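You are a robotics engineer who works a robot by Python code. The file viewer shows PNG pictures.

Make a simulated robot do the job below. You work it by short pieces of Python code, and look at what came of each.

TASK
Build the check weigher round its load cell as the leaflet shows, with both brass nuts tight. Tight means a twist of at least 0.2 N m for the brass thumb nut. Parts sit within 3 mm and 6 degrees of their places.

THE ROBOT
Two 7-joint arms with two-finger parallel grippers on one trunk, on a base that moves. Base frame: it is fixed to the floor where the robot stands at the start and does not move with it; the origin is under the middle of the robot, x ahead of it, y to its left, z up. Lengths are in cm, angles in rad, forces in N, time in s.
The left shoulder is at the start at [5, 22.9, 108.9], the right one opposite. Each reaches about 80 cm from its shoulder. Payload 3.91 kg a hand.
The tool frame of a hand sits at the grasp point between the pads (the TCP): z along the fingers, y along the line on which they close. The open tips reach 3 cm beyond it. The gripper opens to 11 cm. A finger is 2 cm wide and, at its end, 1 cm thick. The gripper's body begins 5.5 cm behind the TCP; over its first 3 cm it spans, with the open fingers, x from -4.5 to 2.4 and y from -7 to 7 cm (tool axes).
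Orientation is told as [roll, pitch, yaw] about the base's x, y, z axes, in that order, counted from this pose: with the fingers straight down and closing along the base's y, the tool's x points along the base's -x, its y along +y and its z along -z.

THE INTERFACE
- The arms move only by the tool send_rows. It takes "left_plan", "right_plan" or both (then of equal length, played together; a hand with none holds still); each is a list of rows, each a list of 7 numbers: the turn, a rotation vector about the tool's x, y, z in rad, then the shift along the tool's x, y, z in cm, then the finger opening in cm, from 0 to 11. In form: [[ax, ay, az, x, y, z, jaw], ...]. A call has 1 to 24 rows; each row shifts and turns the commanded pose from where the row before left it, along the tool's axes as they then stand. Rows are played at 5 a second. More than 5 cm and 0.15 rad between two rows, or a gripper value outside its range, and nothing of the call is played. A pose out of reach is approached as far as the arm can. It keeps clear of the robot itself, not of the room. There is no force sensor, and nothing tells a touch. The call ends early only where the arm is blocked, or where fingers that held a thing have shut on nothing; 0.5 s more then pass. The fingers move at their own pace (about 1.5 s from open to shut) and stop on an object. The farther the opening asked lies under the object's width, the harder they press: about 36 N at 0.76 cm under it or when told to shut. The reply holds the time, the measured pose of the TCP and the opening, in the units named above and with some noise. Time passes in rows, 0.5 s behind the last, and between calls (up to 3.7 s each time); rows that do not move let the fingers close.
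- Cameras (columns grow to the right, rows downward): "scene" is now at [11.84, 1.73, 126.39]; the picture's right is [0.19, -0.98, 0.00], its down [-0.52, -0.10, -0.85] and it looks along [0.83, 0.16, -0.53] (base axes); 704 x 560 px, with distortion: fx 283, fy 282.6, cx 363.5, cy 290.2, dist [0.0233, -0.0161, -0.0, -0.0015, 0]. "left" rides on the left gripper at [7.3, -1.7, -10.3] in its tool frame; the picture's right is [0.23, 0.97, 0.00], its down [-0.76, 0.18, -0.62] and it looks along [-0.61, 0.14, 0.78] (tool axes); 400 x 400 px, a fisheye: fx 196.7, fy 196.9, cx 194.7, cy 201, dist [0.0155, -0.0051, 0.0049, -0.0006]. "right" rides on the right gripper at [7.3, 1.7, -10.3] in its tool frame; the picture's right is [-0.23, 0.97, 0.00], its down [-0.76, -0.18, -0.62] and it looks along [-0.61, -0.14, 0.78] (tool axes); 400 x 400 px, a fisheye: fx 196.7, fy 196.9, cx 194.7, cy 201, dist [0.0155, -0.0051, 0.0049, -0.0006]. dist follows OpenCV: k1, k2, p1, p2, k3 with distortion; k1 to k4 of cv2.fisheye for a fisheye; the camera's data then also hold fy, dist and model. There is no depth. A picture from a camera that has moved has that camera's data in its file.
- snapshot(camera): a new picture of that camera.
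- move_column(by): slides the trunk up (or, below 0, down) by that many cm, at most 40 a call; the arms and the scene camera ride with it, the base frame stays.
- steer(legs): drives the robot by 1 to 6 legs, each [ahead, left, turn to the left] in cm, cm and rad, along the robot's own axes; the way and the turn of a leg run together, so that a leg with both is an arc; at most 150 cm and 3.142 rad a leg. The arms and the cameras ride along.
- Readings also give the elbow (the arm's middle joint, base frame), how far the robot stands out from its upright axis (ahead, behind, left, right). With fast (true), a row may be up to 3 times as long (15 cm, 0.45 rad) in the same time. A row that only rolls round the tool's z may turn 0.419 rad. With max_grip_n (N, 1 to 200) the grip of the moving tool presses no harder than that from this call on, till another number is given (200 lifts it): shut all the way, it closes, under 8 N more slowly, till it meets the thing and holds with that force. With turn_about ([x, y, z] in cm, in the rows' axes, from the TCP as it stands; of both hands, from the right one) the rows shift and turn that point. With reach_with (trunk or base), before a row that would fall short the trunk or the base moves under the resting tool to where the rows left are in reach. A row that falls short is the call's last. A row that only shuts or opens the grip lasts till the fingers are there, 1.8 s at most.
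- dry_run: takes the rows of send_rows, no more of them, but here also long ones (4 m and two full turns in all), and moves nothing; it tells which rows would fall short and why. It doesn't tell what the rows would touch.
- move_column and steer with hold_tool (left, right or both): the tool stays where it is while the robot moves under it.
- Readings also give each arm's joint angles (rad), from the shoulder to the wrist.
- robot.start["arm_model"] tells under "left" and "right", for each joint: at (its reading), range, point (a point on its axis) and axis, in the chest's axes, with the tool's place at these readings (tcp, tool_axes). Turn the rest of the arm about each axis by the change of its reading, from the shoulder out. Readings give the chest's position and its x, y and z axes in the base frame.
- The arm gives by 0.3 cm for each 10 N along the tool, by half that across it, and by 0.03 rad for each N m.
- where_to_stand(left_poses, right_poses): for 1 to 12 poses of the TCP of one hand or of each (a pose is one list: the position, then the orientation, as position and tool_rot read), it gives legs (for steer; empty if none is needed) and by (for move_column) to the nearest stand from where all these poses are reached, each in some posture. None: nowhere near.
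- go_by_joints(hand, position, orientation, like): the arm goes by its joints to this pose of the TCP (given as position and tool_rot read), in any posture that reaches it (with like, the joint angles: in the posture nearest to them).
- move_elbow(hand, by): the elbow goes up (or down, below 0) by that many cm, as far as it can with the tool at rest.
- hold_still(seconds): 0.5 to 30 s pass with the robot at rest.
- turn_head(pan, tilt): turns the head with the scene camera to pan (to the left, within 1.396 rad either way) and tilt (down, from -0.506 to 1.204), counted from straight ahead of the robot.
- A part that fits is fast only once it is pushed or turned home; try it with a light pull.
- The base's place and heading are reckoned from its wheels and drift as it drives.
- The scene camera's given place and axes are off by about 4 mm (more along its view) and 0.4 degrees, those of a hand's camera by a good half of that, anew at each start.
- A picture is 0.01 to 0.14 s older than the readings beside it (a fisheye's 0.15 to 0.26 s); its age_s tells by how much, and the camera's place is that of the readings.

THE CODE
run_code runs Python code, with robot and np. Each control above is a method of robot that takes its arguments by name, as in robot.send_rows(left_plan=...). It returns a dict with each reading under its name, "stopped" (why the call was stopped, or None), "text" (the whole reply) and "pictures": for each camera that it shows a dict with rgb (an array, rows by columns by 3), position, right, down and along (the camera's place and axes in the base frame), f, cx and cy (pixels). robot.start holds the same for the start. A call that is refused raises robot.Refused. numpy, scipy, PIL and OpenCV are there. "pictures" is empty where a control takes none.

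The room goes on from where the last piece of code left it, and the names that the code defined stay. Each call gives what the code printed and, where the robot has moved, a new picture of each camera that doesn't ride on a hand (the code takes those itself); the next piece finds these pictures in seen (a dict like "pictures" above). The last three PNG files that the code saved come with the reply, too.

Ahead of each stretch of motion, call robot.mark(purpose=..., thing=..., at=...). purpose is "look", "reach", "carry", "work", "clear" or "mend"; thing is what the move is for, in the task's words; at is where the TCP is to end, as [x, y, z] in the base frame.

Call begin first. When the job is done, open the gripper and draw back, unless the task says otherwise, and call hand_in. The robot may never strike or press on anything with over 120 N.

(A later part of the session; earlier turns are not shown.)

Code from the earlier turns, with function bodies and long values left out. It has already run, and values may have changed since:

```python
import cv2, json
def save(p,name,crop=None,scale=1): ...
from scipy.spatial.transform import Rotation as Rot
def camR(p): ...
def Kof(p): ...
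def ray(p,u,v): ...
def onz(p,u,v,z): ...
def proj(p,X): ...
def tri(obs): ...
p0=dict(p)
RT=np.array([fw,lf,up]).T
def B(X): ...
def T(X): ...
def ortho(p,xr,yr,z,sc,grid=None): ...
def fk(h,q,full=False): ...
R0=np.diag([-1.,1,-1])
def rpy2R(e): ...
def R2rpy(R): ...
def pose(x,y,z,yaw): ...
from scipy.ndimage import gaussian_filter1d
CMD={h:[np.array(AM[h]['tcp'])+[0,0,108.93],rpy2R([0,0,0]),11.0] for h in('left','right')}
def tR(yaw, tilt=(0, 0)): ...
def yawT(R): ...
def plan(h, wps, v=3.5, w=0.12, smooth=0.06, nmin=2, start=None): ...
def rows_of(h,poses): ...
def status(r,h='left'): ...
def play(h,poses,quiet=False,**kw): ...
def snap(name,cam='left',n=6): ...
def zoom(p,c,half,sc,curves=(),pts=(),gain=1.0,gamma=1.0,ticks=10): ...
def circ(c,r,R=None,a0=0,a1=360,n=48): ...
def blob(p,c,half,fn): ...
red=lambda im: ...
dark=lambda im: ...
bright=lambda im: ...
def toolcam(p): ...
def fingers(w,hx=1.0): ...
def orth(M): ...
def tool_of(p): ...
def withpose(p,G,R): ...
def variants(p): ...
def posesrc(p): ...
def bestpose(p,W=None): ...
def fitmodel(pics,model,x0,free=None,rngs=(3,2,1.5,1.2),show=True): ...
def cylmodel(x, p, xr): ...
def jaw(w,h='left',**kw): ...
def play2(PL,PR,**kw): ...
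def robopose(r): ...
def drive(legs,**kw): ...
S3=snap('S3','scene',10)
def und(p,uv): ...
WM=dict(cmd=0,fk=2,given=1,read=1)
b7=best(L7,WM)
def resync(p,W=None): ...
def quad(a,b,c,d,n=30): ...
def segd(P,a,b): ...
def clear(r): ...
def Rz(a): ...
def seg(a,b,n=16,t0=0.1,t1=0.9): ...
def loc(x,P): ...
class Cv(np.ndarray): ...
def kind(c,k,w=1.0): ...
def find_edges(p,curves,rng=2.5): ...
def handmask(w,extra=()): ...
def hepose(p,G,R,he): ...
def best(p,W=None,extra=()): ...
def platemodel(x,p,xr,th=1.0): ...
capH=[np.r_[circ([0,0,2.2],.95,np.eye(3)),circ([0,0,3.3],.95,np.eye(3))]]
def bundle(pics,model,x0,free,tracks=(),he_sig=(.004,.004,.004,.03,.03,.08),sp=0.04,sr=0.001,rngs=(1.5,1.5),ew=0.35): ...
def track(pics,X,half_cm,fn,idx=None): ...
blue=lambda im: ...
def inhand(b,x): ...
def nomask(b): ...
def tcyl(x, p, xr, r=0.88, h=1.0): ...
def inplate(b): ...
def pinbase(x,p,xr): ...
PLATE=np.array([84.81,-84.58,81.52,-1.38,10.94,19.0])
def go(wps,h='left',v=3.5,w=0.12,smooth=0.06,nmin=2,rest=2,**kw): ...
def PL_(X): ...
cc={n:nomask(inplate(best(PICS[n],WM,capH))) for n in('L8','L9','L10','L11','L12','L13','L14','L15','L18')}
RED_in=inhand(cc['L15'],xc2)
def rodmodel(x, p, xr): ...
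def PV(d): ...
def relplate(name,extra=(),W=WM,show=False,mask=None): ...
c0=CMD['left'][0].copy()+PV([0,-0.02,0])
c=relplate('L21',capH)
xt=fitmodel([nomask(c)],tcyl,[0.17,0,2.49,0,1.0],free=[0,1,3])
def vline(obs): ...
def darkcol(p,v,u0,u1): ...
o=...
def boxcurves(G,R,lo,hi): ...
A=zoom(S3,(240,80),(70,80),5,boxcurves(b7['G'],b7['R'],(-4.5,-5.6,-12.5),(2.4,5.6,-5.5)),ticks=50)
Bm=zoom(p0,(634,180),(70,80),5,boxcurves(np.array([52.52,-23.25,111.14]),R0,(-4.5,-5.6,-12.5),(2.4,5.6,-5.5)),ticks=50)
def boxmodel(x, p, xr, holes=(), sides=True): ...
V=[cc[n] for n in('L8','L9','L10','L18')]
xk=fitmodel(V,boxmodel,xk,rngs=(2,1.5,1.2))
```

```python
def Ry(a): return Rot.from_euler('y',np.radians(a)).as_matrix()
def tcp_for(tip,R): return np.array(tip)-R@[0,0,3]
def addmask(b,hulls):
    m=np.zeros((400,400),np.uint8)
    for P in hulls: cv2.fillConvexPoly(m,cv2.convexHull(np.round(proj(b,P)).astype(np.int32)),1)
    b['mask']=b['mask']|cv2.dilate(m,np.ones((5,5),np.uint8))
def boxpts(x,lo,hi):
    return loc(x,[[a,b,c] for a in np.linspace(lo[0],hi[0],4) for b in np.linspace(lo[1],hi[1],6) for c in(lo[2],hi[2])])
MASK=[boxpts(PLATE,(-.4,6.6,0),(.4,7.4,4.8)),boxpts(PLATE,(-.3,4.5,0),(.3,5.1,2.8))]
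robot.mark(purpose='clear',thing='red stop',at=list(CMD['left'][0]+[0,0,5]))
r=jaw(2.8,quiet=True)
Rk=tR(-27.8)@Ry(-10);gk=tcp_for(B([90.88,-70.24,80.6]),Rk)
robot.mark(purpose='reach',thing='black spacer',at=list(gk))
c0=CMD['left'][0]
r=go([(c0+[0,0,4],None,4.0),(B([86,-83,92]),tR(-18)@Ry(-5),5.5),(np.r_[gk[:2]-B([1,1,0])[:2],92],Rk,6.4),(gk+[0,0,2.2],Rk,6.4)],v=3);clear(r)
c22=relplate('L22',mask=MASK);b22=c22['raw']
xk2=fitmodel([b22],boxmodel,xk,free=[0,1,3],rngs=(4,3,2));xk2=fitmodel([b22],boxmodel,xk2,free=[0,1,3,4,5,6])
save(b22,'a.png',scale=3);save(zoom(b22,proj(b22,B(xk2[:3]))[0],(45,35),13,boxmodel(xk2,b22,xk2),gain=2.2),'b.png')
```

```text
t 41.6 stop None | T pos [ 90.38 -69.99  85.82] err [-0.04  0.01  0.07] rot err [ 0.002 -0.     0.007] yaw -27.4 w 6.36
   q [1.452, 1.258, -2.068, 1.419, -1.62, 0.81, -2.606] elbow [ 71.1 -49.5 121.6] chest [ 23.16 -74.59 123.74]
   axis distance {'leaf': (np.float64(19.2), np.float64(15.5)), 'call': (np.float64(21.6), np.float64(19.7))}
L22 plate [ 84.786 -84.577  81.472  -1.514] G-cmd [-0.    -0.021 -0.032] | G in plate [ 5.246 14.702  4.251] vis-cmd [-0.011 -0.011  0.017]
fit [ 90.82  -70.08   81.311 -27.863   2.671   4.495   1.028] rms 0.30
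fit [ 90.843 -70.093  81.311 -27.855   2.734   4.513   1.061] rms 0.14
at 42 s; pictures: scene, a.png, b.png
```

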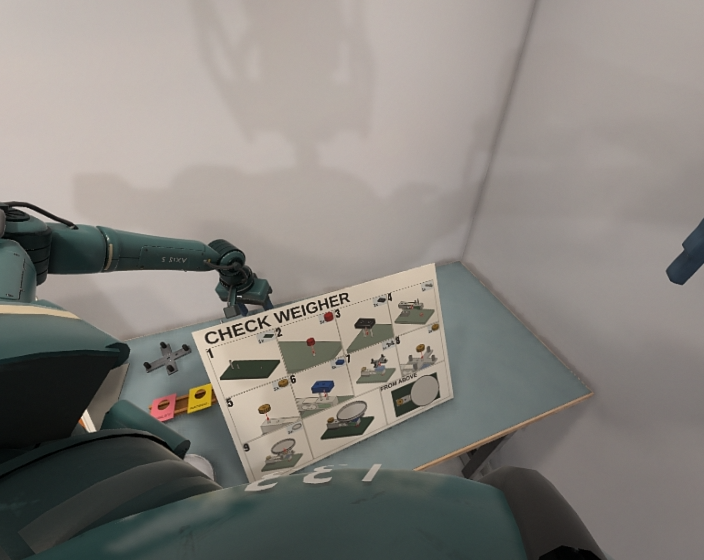

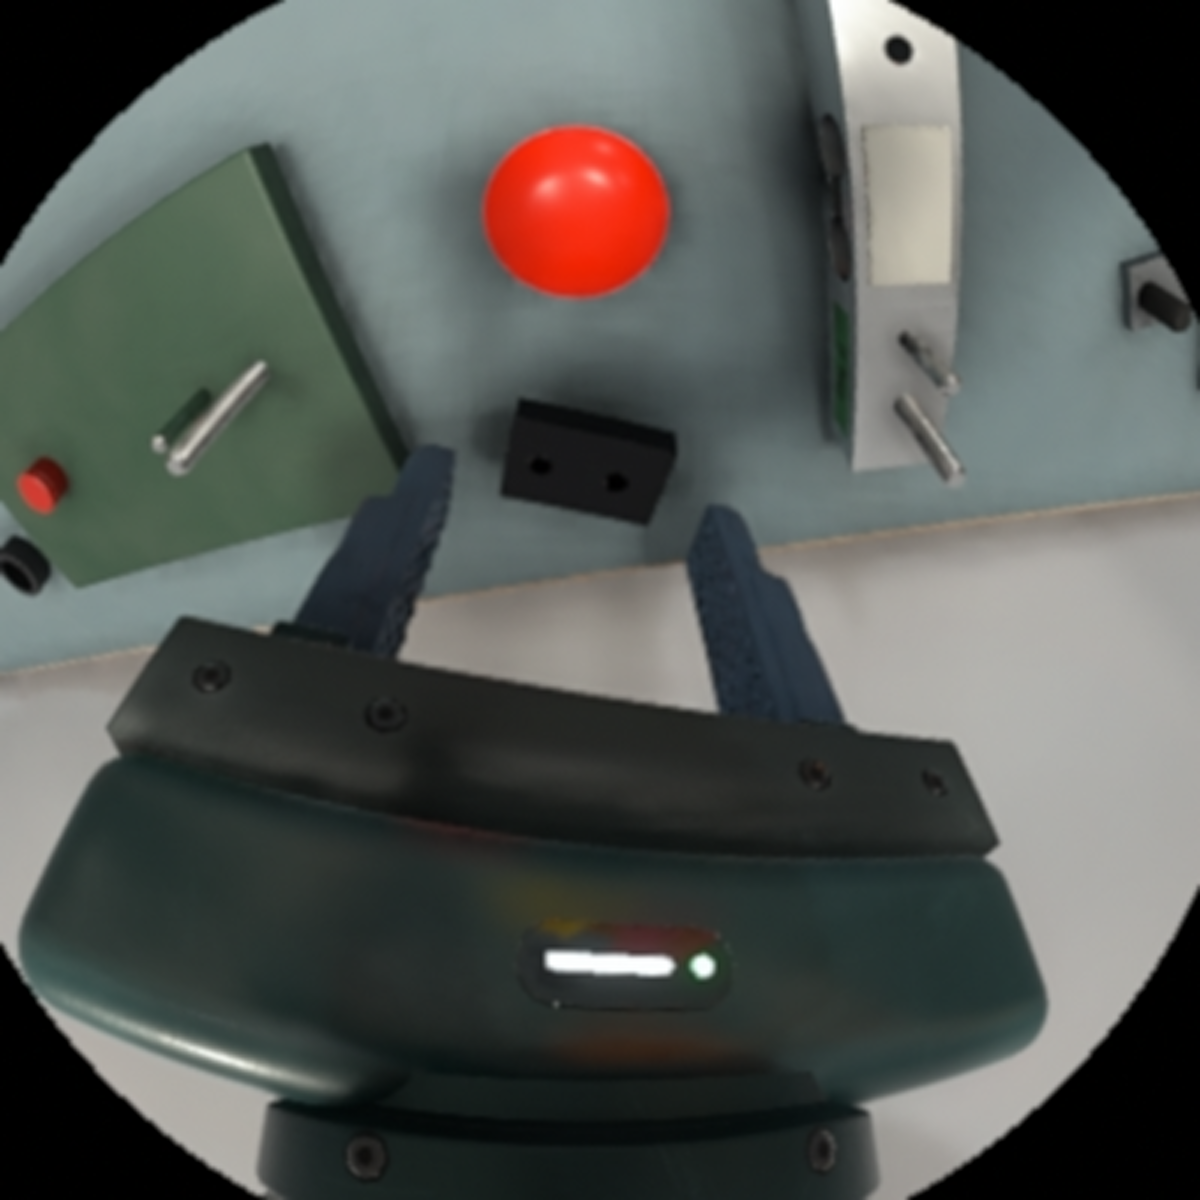

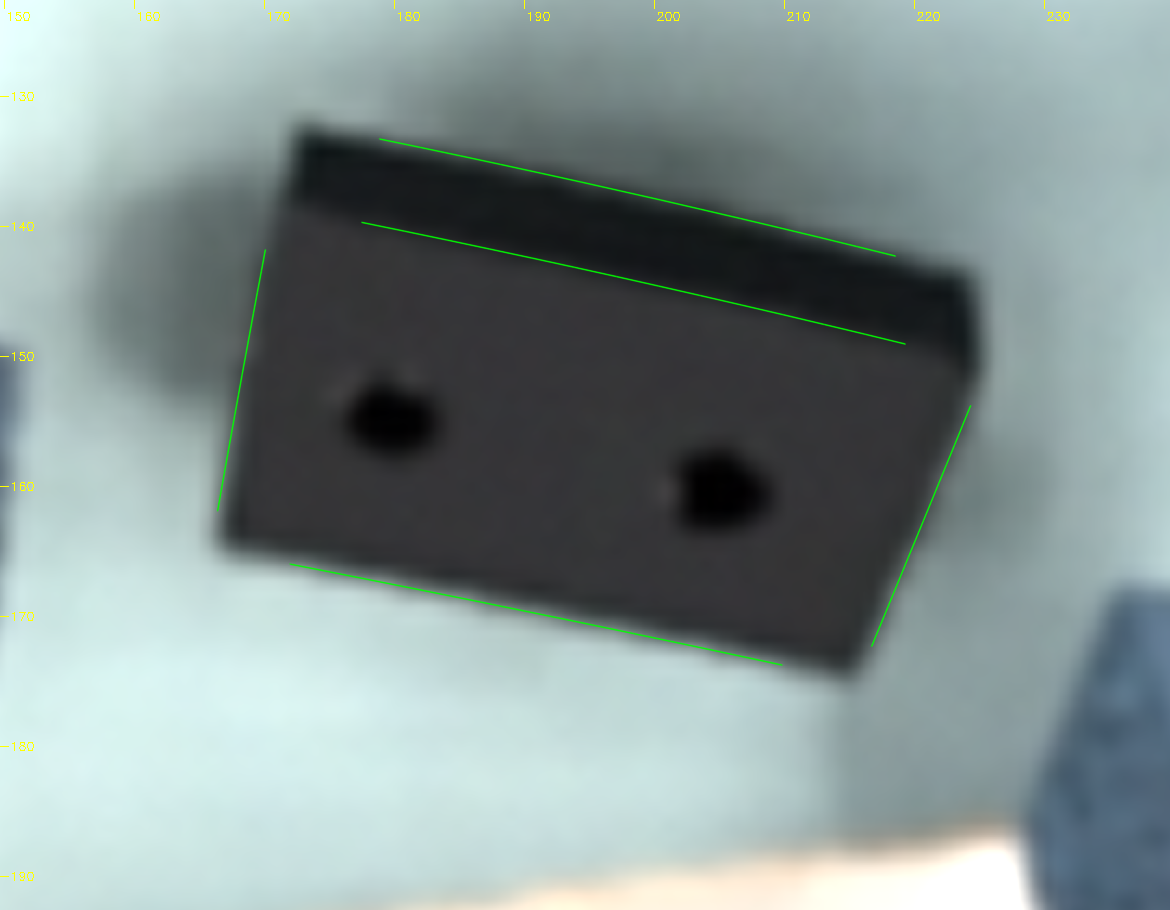

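```python
V=[cc['L10'],cc['L18'],cc['L15'],c22]
for c in V[:3]: c['mask']=np.zeros((400,400),np.uint8);addmask(c,MASK)
xk3=fitmodel(V,boxmodel,xk2,rngs=(2,1.5,1.2))
def plate7(x,p,xr): return platemodel(x,p,xr,th=x[6]) if False else [kind(loc(x,seg([-x[4]/2,x[5]/2,-x[6]],[x[4]/2,x[5]/2,-x[6]],30,.1,.85)),'grad'),kind(loc(x,seg([-x[4]/2,x[5]/2,0],[x[4]/2,x[5]/2,0],30,.1,.85)),'grad')]
fitmodel([c22],plate7,np.r_[PLATE,1.2],free=[5,6])
gk=tcp_for(B([xk3[0],xk3[1],xk3[2]-0.68]),Rk)
r=go([(gk,Rk,6.0)],v=1.2)
c23=relplate('L23',mask=MASK)
xk4=fitmodel([c23],boxmodel,xk3,free=[0,1,3],rngs=(3,2,1.5))
print('tip',T(c23['G']+c23['R']@[0,0,3]))
save(zoom(c23,proj(c23,B(xk4[:3]))[0],(50,35),12,boxmodel(xk4,c23,xk4),gain=2.0),'b.png')
if np.abs(xk4[:2]-xk3[:2]).max()<0.2:
    r=jaw(0,max_grip_n=25)
    c24=relplate('L24',mask=MASK)
    xk5=fitmodel([c24],boxmodel,xk4,free=[0,3],rngs=(2,1.5))
    save(zoom(c24,proj(c24,B(xk5[:3]))[0],(50,35),12,boxmodel(xk5,c24,xk5)+[circ(loc(xk5,[0,y,0]),rr) for y,rr in((0.9,.37),(-1.3,.33))],gain=2.5),'c.png')
```

```text
fit [ 90.945 -70.112  81.214 -27.924   2.754   4.555   1.049] rms 0.17
fit [ 84.81  -84.58   81.52   -1.38   10.94   18.971   1.06 ] rms 0.10
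t 42.7 stop None | T pos [ 90.56 -69.97  83.54] err [ 0.08 -0.1   0.05] rot err [ 0.002 -0.     0.007] yaw -27.4 w 6.06
   q [1.393, 1.218, -2.072, 1.363, -1.599, 0.752, -2.618] elbow [ 71.6 -50.9 120.8] chest [ 23.16 -74.59 123.74]
L23 plate [ 84.82  -84.589  81.476  -1.472] G-cmd [ 0.053 -0.089  0.034] | G in plate [ 5.34  14.773  2.047] vis-cmd [ 0.02  -0.071  0.079]
fit [ 90.934 -70.102  81.214 -27.887   2.754   4.555   1.049] rms 0.22
tip [ 90.97  -70.171  80.613]
t 43.7 stop None | T pos [ 90.36 -69.82  83.49] err [-0.12  0.04  0.  ] rot err [ 0.002 -0.     0.007] yaw -27.4 w 4.54
   q [1.393, 1.222, -2.072, 1.368, -1.604, 0.752, -2.615] elbow [ 71.6 -50.4 120.8] chest [ 23.16 -74.59 123.74]
L24 plate [ 84.776 -84.555  81.434  -1.466] G-cmd [-0.07   0.023  0.005] | G in plate [ 5.259 14.848  2.06 ] vis-cmd [-0.059  0.006  0.092]
fit [ 90.915 -70.102  81.214 -27.416   2.754   4.555   1.049] rms 0.16
at 44 s; pictures: scene, b.png, c.png
```

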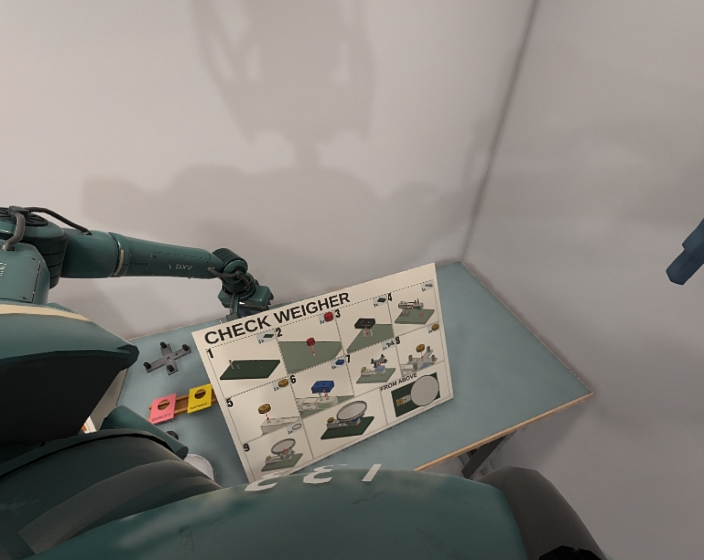

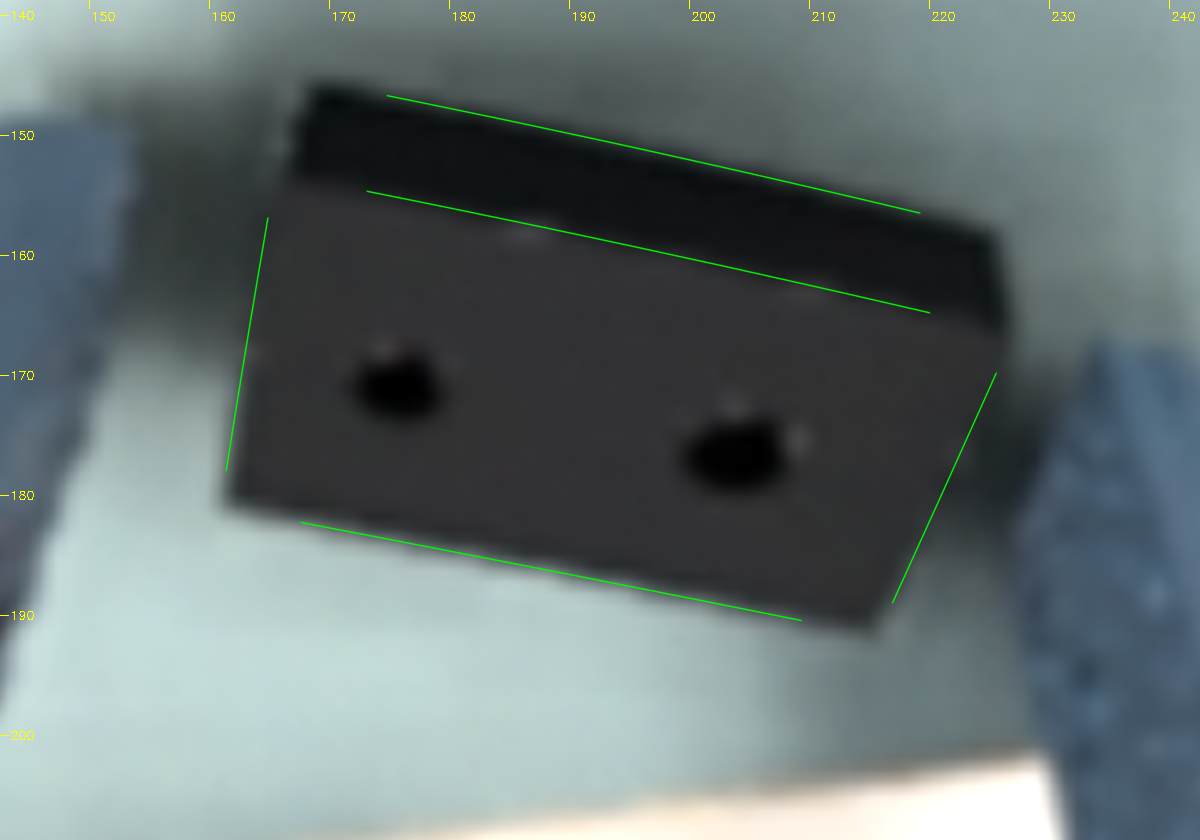

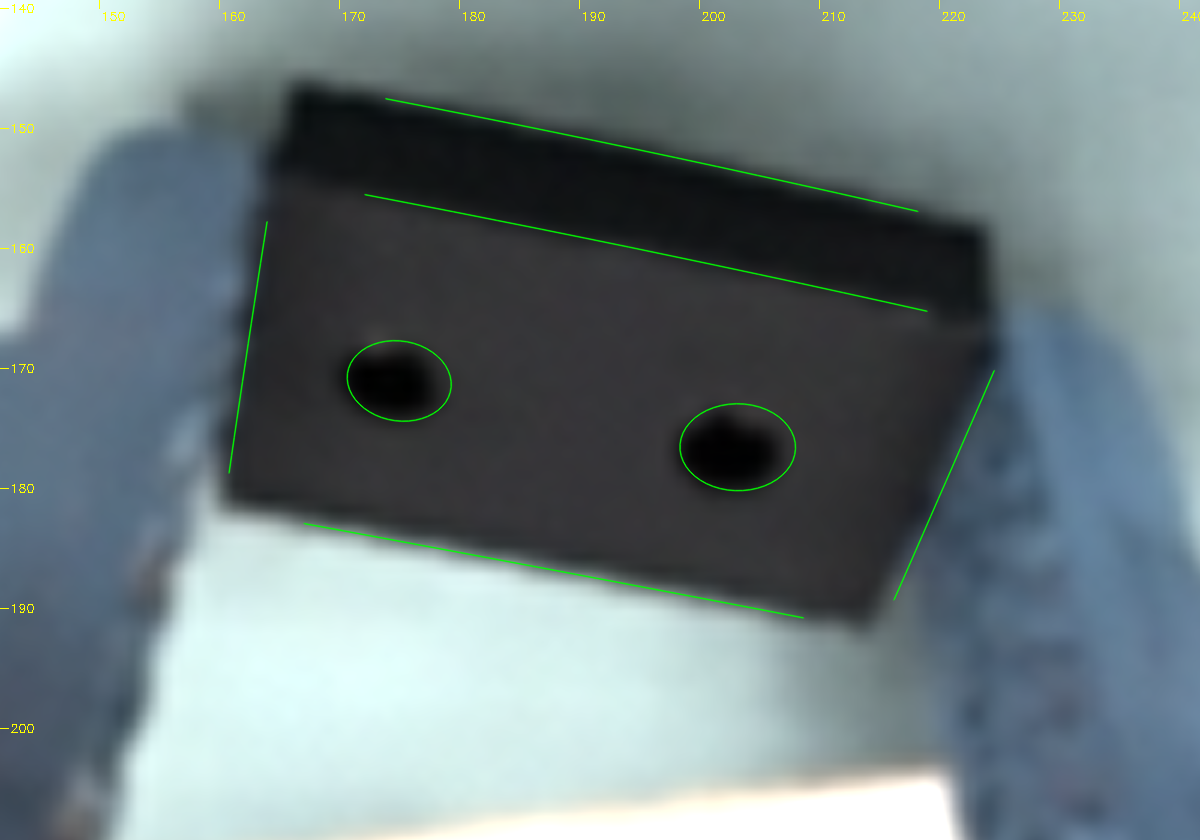

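```python
hs=[onz(c24,*track([c24],loc(xk5,[0,y,0]),.5,dark)[0][1],xk5[2]) for y in(0.85,-1.35)]
hl=[Rz(xk5[3]).T@(T(h)-xk5[:3]) for h in hs];print(hl,np.linalg.norm(hs[0]-hs[1]))
ym=(hl[0][1]+hl[1][1])/2
VV=[nomask(c) for c in(cc['L10'],cc['L18'],cc['L14'],c22,c23,c24)]
xs=fitmodel(VV,rodmodel,[0,7.0,.3,.3,3.5],free=[0,1,2],rngs=(1.5,1.2,1))
D,e=tri([(c,*track([c],loc(PLATE,[0,4.8,2.65]),.4,bright)[0][1]) for c in VV[:4]]);print('dowel',PL_(D),e)
# held frame: origin = stud hole at the part's underside, axes = part axes
def held(c,origin,yaw): return dict(t=c['R'].T@(origin-c['G']),R=c['R'].T@RT@Rz(yaw))
def aim(Hd,Ppl,dyaw=0):
    R=RT@Rz(PLATE[3]+dyaw)@Hd['R'].T;return loc(PLATE,Ppl)-R@Hd['t'],R
def where(c,Hd):
    o=PL_(c['G']+c['R']@Hd['t']);a=np.degrees(Rot.from_matrix((RT@Rz(PLATE[3])).T@c['R']@Hd['R']).as_rotvec());print('   part at',o,'rot deg',a.round(2));return o,a
HK=held(c24,loc(xk5,[0.01,ym+1.1,-1.08]),xk5[3]);print(HK)
tg,Rg=aim(HK,[0,7.0,5.3]);print(T(tg),yawT(Rg))
robot.mark(purpose='carry',thing='black spacer',at=list(aim(HK,[0,7,0])[0]))
c0=CMD['left'][0];bias=B([0.04,0,-0.09])
r=go([(np.r_[c0[:2]-B([.5,0,0])[:2],tg[2]+0.3],None,None),(tg+bias+[0,0,.5],Rg,None),(tg+bias,Rg,None)],v=2.2,rest=3);clear(r)
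spH=[np.array([[a,b,c] for a in(-1.4,1.4) for b in(-3.2,1.4) for c in(0,1.1)])@HK['R'].T+HK['t']]
c25=relplate('L25',spH,mask=MASK);where(c25,HK)
fitmodel([c25],rodmodel,[0,7.0,.3,.3,2.5],free=[1,2],rngs=(1.5,1.2,1))
cv=[circ(loc(PLATE,[0,y,z]),rr) for y,z,rr in((7,0,.3),(7,4.4,.3),(4.8,0,.25),(4.8,2.6,.25))]+[(circ(c25['G']+c25['R']@(HK['t']+HK['R']@[0,y,1.08]),.35),1) for y in(0,-2.2)]
save(zoom(c25,(192,160),(50,45),11,cv,gain=1.8),'a.png')
```

```text
[array([0.073, 0.851, 0.   ]), array([ 0.043, -1.364,  0.   ])] 2.215499359852336
fit [0.015 7.049 0.319 0.3   3.5  ] rms 0.28
dowel [0.09  4.91  2.521] [array([-0.1,  0.6]), array([0. , 0.2]), array([-0.1,  0.2]), array([-0.2, -1.1])]
{'t': array([0.054, 0.843, 3.493]), 'R': array([[-0.985,  0.001, -0.174],
       [ 0.   ,  1.   ,  0.004],
       [ 0.174,  0.004, -0.985]])}
[ 84.403 -78.425  90.266] -1.4132664613800034
t 46.8 stop None | T pos [ 84.44 -78.53  90.15] err [ 0.   -0.11 -0.03] rot err [ 0.003 -0.003 -0.002] yaw -1.6 w 4.53
   q [1.536, 1.141, -2.016, 1.656, -1.831, 1.065, -1.749] elbow [ 72.7 -53.2 122.6] chest [ 23.01 -74.56 123.97]
   axis distance {'leaf': (np.float64(18.5), np.float64(13.3)), 'call': (np.float64(23.6), np.float64(23.6))}
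L25 plate [ 84.804 -84.668  81.442  -1.528] G-cmd [-0.056 -0.144 -0.046] | G in plate [-0.581  6.087  8.687] vis-cmd [-0.067 -0.057  0.031]
   part at [-0.01   6.956  5.247] rot deg [ 0.24 -0.23 -0.1 ]
fit [0.  7.  0.3 0.3 2.5] rms 0.00
at 47 s; pictures: scene, a.png
```

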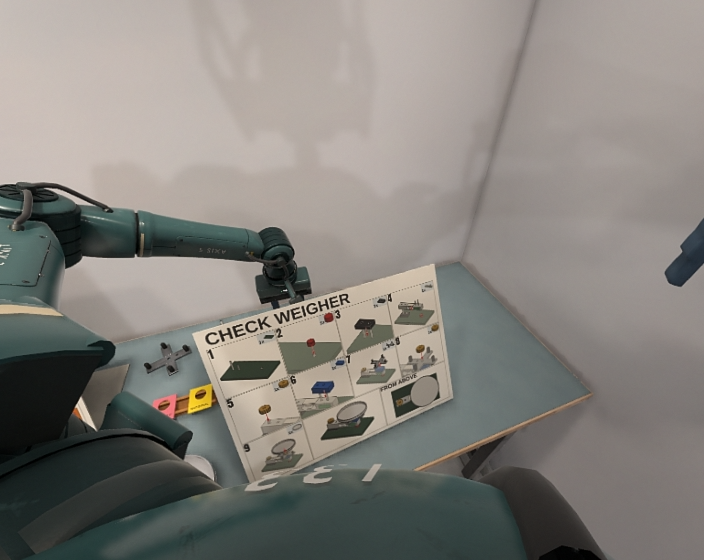

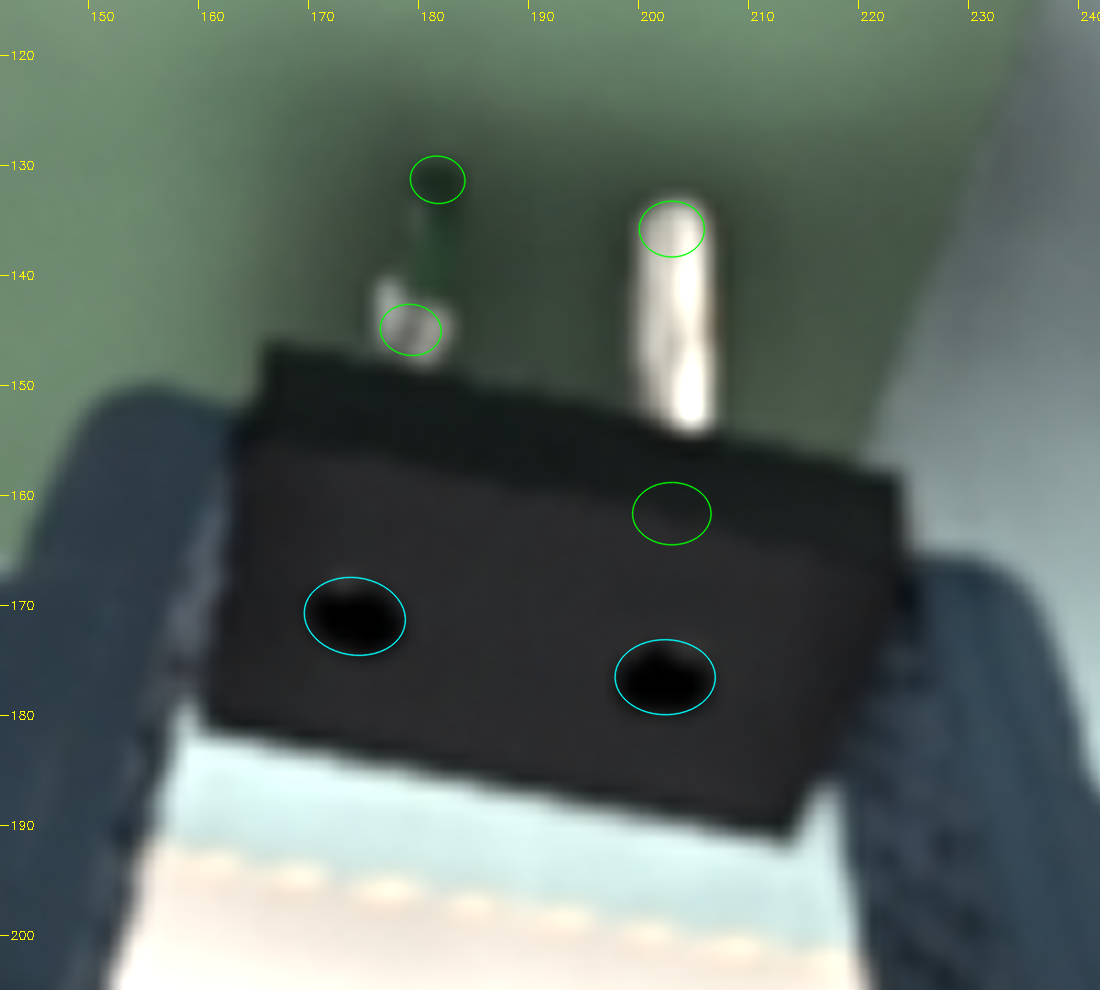

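```python
xr_=fitmodel([nomask(c25)],rodmodel,[0,7.0,.3,.3,2.5],free=[1,2],rngs=(1.5,1.2,1))
STUD=np.array([0.02,7.035])
o,a=where(c25,HK)
c0=CMD['left'][0]+PV(np.r_[STUD-o[:2],0])
r=go([(c0-[0,0,0.4],None,None),(c0-[0,0,1.4],None,None)],v=0.4)
c26=relplate('L26',spH,mask=MASK);where(c26,HK)
def show(c,Hd,holes,name='a.png',extra=(),half=(50,45),gain=1.8,ctr=(192,165)):
    cv=list(extra)+[(circ(c['G']+c['R']@(Hd['t']+Hd['R']@np.array(h[:3])),h[3]),1) for h in holes]
    save(zoom(c,ctr,half,550/max(half),cv,gain=gain),name)
PINS=[circ(loc(PLATE,[0,y,z]),rr) for y,z,rr in((7.03,0,.3),(7.03,4.4,.3),(4.83,0,.25),(4.83,2.6,.25))]
show(c26,HK,[(0,0,1.08,.35),(0,-2.2,1.08,.35)],extra=PINS)
```

```text
fit [0.    7.016 0.29  0.3   2.5  ] rms 0.11
   part at [-0.01   6.956  5.247] rot deg [ 0.24 -0.23 -0.1 ]
t 48.5 stop None | T pos [ 84.43 -78.35  88.71] err [-0.04 -0.   -0.07] rot err [ 0.003 -0.003  0.004] yaw -1.2 w 4.53
   q [1.504, 1.129, -2.021, 1.635, -1.841, 1.033, -1.735] elbow [ 72.8 -53.7 122.3] chest [ 23.02 -74.56 123.97]
L26 plate [ 84.837 -84.588  81.408  -1.42 ] G-cmd [-0.081 -0.007 -0.071] | G in plate [-0.599  6.221  7.297] vis-cmd [-0.113  0.     0.041]
   part at [-0.039  7.091  3.855] rot deg [ 0.19 -0.15  0.29]
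at 49 s; pictures: scene, a.png
```

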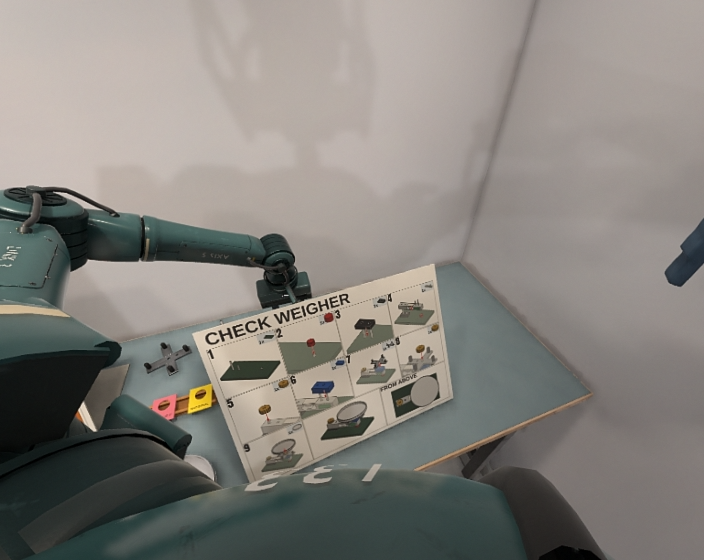

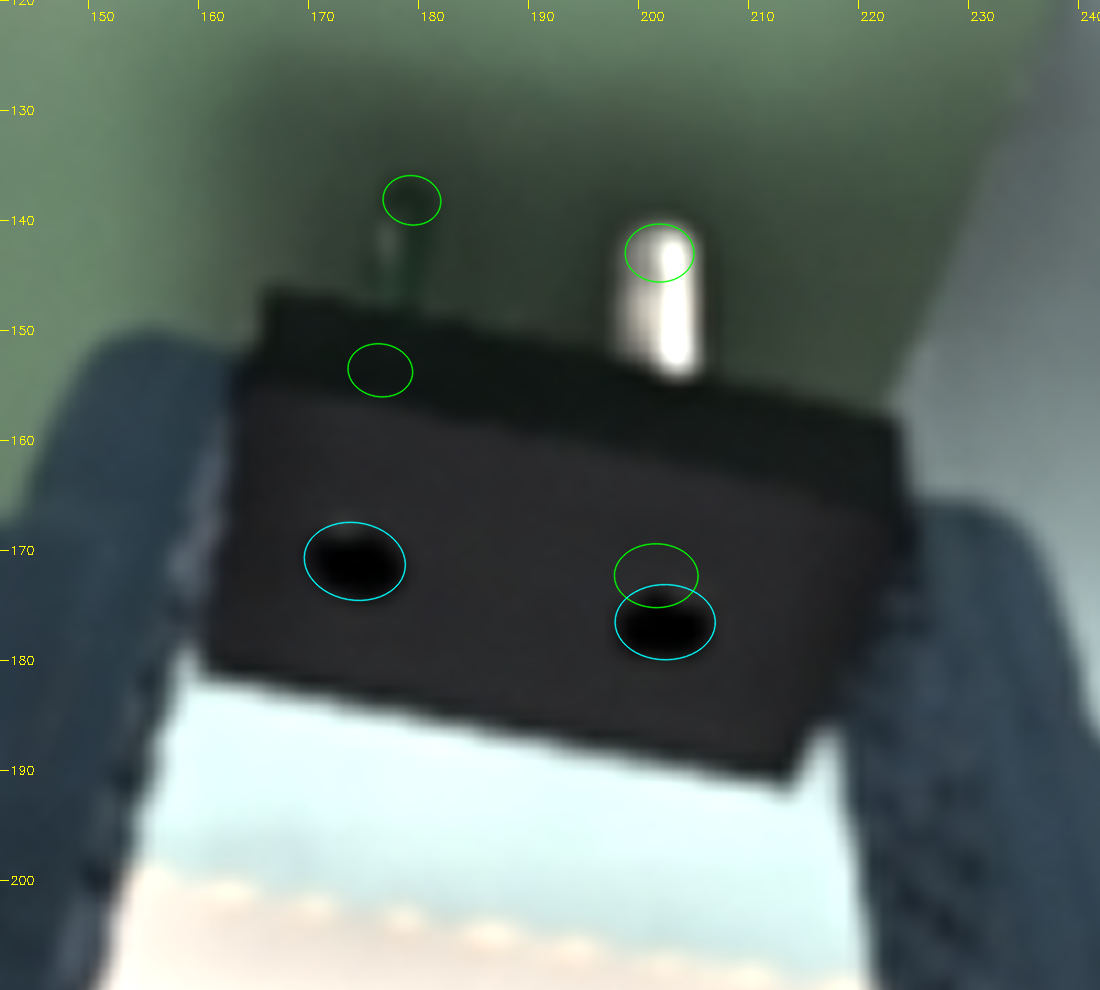

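```python
c0=CMD['left'][0]+PV([0.01,-0.03,0])
r=go([(c0-[0,0,1.85],None,None)],v=0.6)
c27=relplate('L27',spH,mask=MASK);o,a=where(c27,HK)
show(c27,HK,[(0,0,1.08,.35),(0,-2.2,1.08,.35)],extra=PINS)
if o[2]<2.15:
    robot.mark(purpose='work',thing='black spacer',at=list(CMD['left'][0]-[0,0,o[2]]))
    r=go([(CMD['left'][0]-[0,0,o[2]+0.35],None,None)],v=0.7)
    c28=relplate('L28',spH,mask=MASK);o,a=where(c28,HK)
    show(c28,HK,[(0,0,1.08,.35),(0,-2.2,1.08,.35)],'b.png',extra=PINS,ctr=(192,180))
```

```text
t 50.0 stop None | T pos [ 84.45 -78.38  86.9 ] err [-0.03 -0.01 -0.03] rot err [ 0.003 -0.003  0.004] yaw -1.2 w 4.53
   q [1.463, 1.103, -2.026, 1.6, -1.855, 0.99, -1.726] elbow [ 73.  -54.3 121.4] chest [ 23.01 -74.56 123.97]
L27 plate [ 84.816 -84.643  81.464  -1.411] G-cmd [-0.061 -0.059 -0.008] | G in plate [-0.547  6.195  5.454] vis-cmd [-0.071  0.003  0.047]
   part at [0.019 7.063 2.012] rot deg [ 0.16 -0.23  0.22]
t 51.5 stop None | T pos [ 84.51 -78.5   85.06] err [ 0.02 -0.12  0.5 ] rot err [ 0.001 -0.001  0.005] yaw -1.1 w 4.53
   q [1.415, 1.075, -2.028, 1.555, -1.862, 0.944, -1.721] elbow [ 72.9 -55.1 120.5] chest [ 23.07 -74.48 124.06]
L28 plate [ 84.901 -84.558  81.491  -1.352] G-cmd [ 0.042 -0.034  0.518] | G in plate [-0.52   6.137  3.591] vis-cmd [-0.046 -0.055  0.547]
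   part at [0.042 7.    0.148] rot deg [ 0.07 -0.18  0.29]
at 52 s; pictures: scene, a.png, b.png
```

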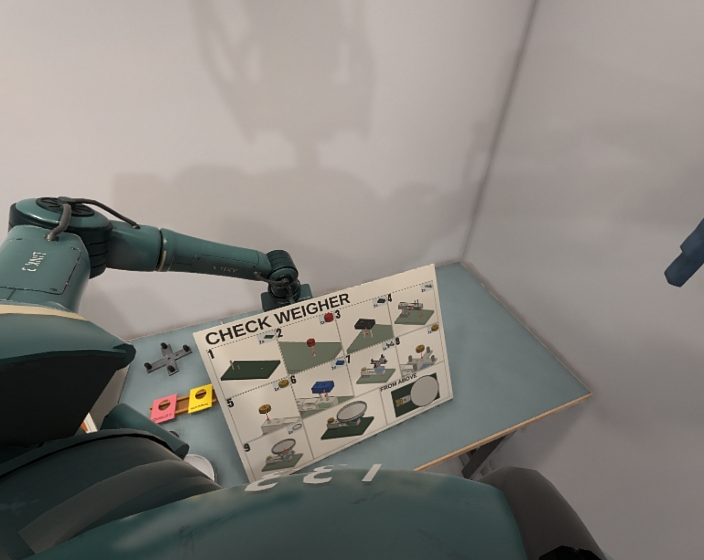

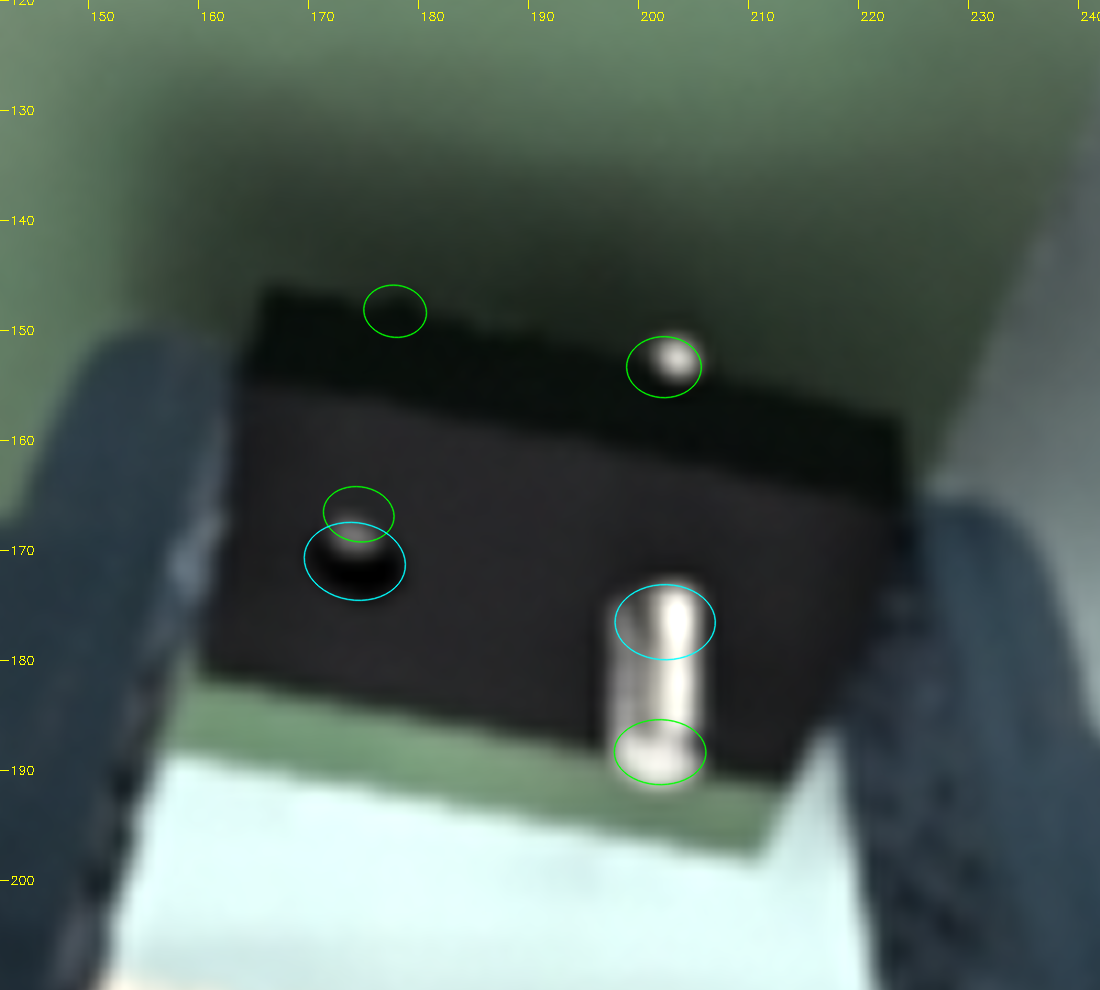

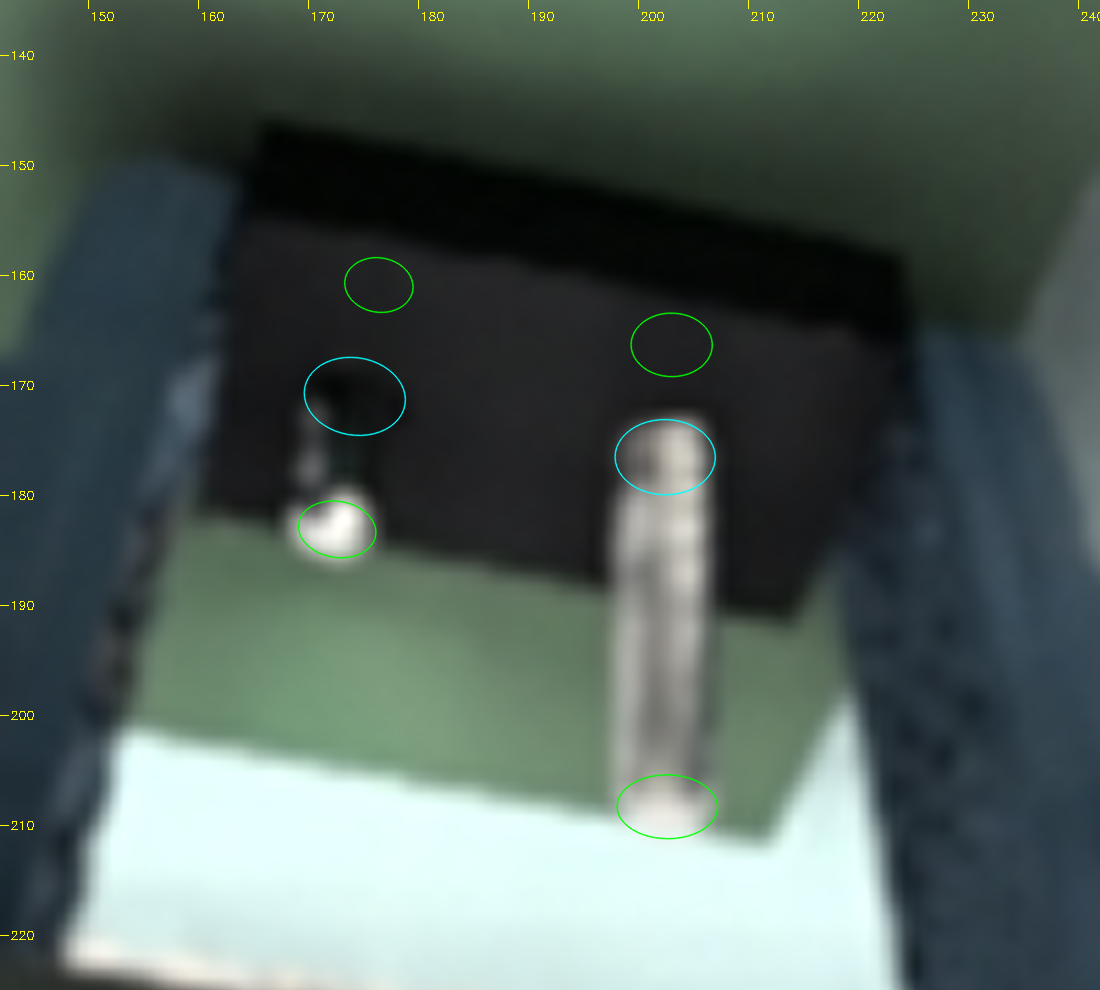

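```python
r=go([(CMD['left'][0]+[0,0,0.72],None,None)],v=0.5)
c29=relplate('L29',spH,mask=MASK);o,a=where(c29,HK)
VC=[cc['L8'],cc['L9'],c22,c23]
save(np.hstack([ortho(c,(76,94),(-65,-57),82.6,42,1) for c in VC]),'a.png')
```

```text
t 52.6 stop None | T pos [ 84.42 -78.36  85.26] err [-0.07  0.01 -0.02] rot err [ 0.004 -0.002  0.007] yaw -1.0 w 4.53
   q [1.421, 1.08, -2.026, 1.566, -1.866, 0.955, -1.719] elbow [ 73.1 -54.9 120.8] chest [ 23.08 -74.5  123.98]
L29 plate [ 84.81  -84.587  81.467  -1.389] G-cmd [-0.058 -0.003 -0.043] | G in plate [-0.535  6.196  3.775] vis-cmd [-0.059  0.004  0.01 ]
   part at [0.029 7.068 0.334] rot deg [ 0.21 -0.21  0.26]
at 53 s; pictures: scene, a.png
```

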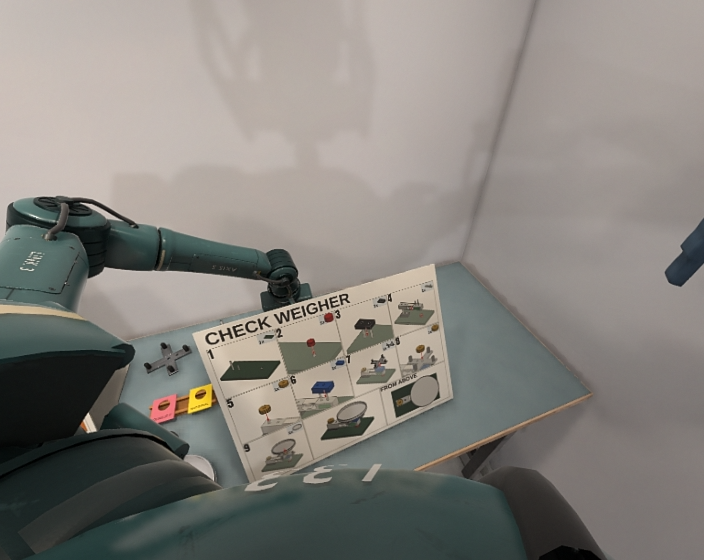

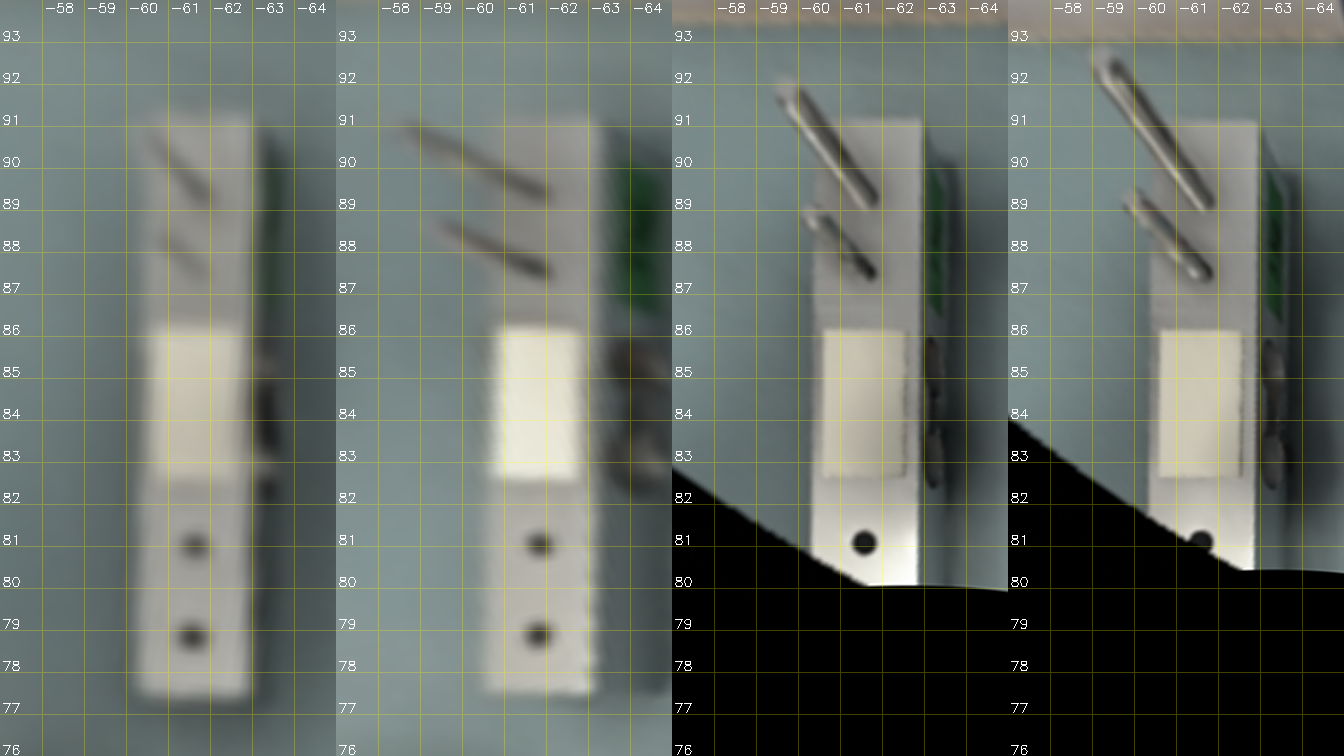

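```python
r=go([(CMD['left'][0]-[0,0,1.35]+PV([-0.08,0,0]),None,None)],v=0.5,max_grip_n=36)
c30=relplate('L30',spH,mask=MASK);o,a=where(c30,HK)
for c in(c24,c28,c29,c30): print(blob(c,(174,171),5,dark)[0],[round(float(x),2) for x in find_edges(nomask(c),[np.array([c['G']+c['R']@(HK['t']+HK['R']@[1.4,y,1.08]) for y in np.linspace(-1.6,-0.6,8)])],2)[0].mean(0)])
show(c30,HK,[(0,0,1.08,.35),(0,-2.2,1.08,.35)],'b.png',extra=PINS,ctr=(192,180))
```

```text
t 54.1 stop None | T pos [ 84.52 -78.53  85.02] err [ 0.11 -0.16  1.09] rot err [ 0.002 -0.008  0.005] yaw -1.1 w 4.5
   q [1.408, 1.073, -2.023, 1.553, -1.869, 0.944, -1.717] elbow [ 72.8 -55.  120.5] chest [ 22.85 -74.42 123.91]
L30 plate [ 84.816 -84.561  81.368  -1.374] G-cmd [ 0.019 -0.023  1.032] | G in plate [-0.54   6.151  3.598] vis-cmd [ 0.015 -0.043  1.184]
   part at [0.04  7.018 0.158] rot deg [ 0.11 -0.5   0.31]
[174.037 171.346] [184.92, 186.43]
[174.007 171.136] [184.92, 186.41]
[173.252 170.663] [184.92, 186.39]
[173.562 170.762] [184.93, 186.35]
at 54 s; pictures: scene, b.png
```

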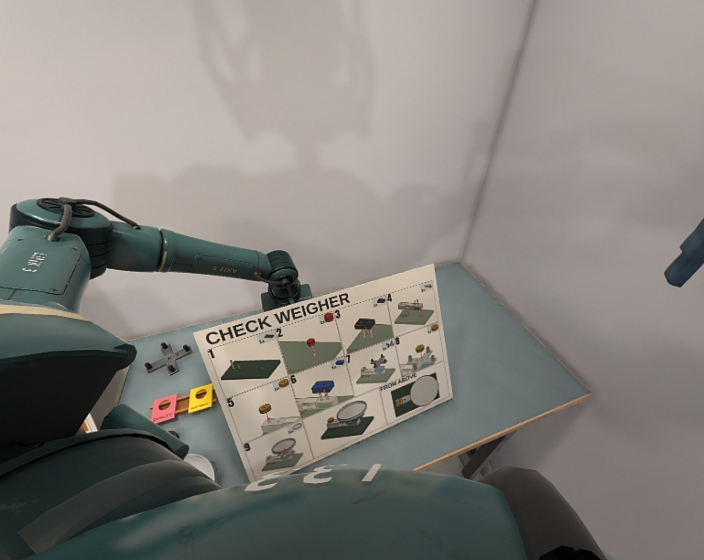

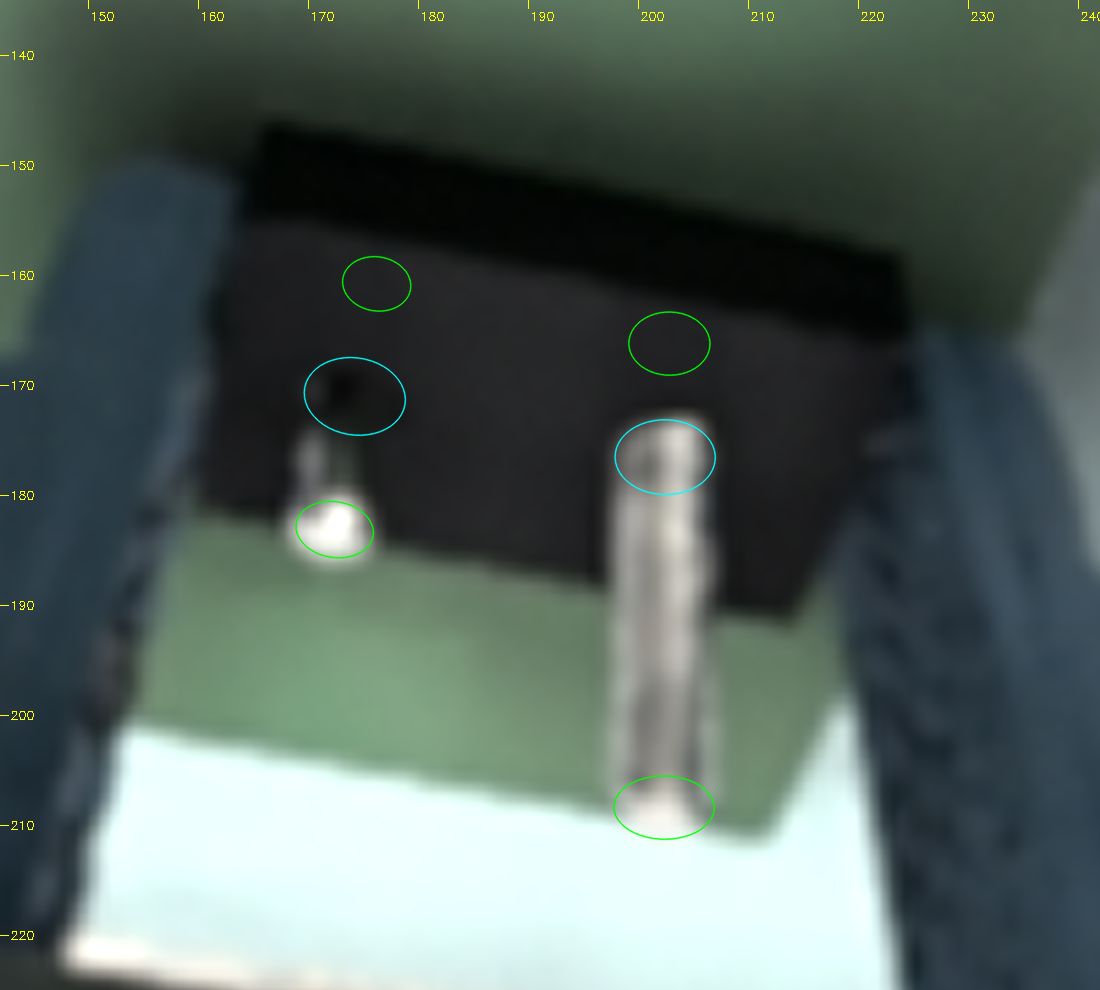

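```python
robot.mark(purpose='clear',thing='black spacer',at=list(CMD['left'][0]+[0,0,7]))
c0=CMD['left'][0]+[0,0,1.1]+PV([0.08,0,0]);Rn=CMD['left'][1]
r=play('left',[(c0-[0,0,.5],Rn,0.0),(c0,Rn,0.0),(c0,Rn,5.6)],quiet=True)
Rc=tR(179);gc=B([82.0,-61.55,83.5])
robot.mark(purpose='reach',thing='load cell',at=list(gc))
P=plan('left',[(c0+[0,0,5],tR(5)@Ry(-6),5.6),(B([83,-70,93]),tR(95),5.0),(gc+[0,0,7.5],tR(170),4.6),(gc+[0,0,4],Rc,4.6)],v=3,w=0.26)
print(len(P),np.abs(np.array(rows_of('left',P))).max(0))
print(robot.dry_run(left_plan=rows_of('left',P))['text'])
r=play('left',P+[P[-1]]*2,fast=True);clear(r)
MASK.append(boxpts(PLATE,(-1.4,3.8,0),(1.4,8.5,1.2)))
b31=best(snap('L31'),WM);save(b31,'a.png',scale=3)
```

```text
19 [0.012 0.026 0.234 1.481 1.191 1.541 5.6  ]
every row is in reach
t 59.3 stop None | T pos [ 81.99 -61.54  87.6 ] err [-0.01  0.01  0.1 ] rot err [-0.001 -0.002  0.006] yaw 179.3 w 4.72
   q [1.381, 1.576, -1.944, 1.735, -1.672, 1.014, 0.97] elbow [ 65.9 -41.3 122.3] chest [ 23.16 -74.57 123.62]
   axis distance {'leaf': (np.float64(23.7), np.float64(14.7)), 'call': (np.float64(23.8), np.float64(17.0))}
at 59 s; pictures: scene, a.png
```

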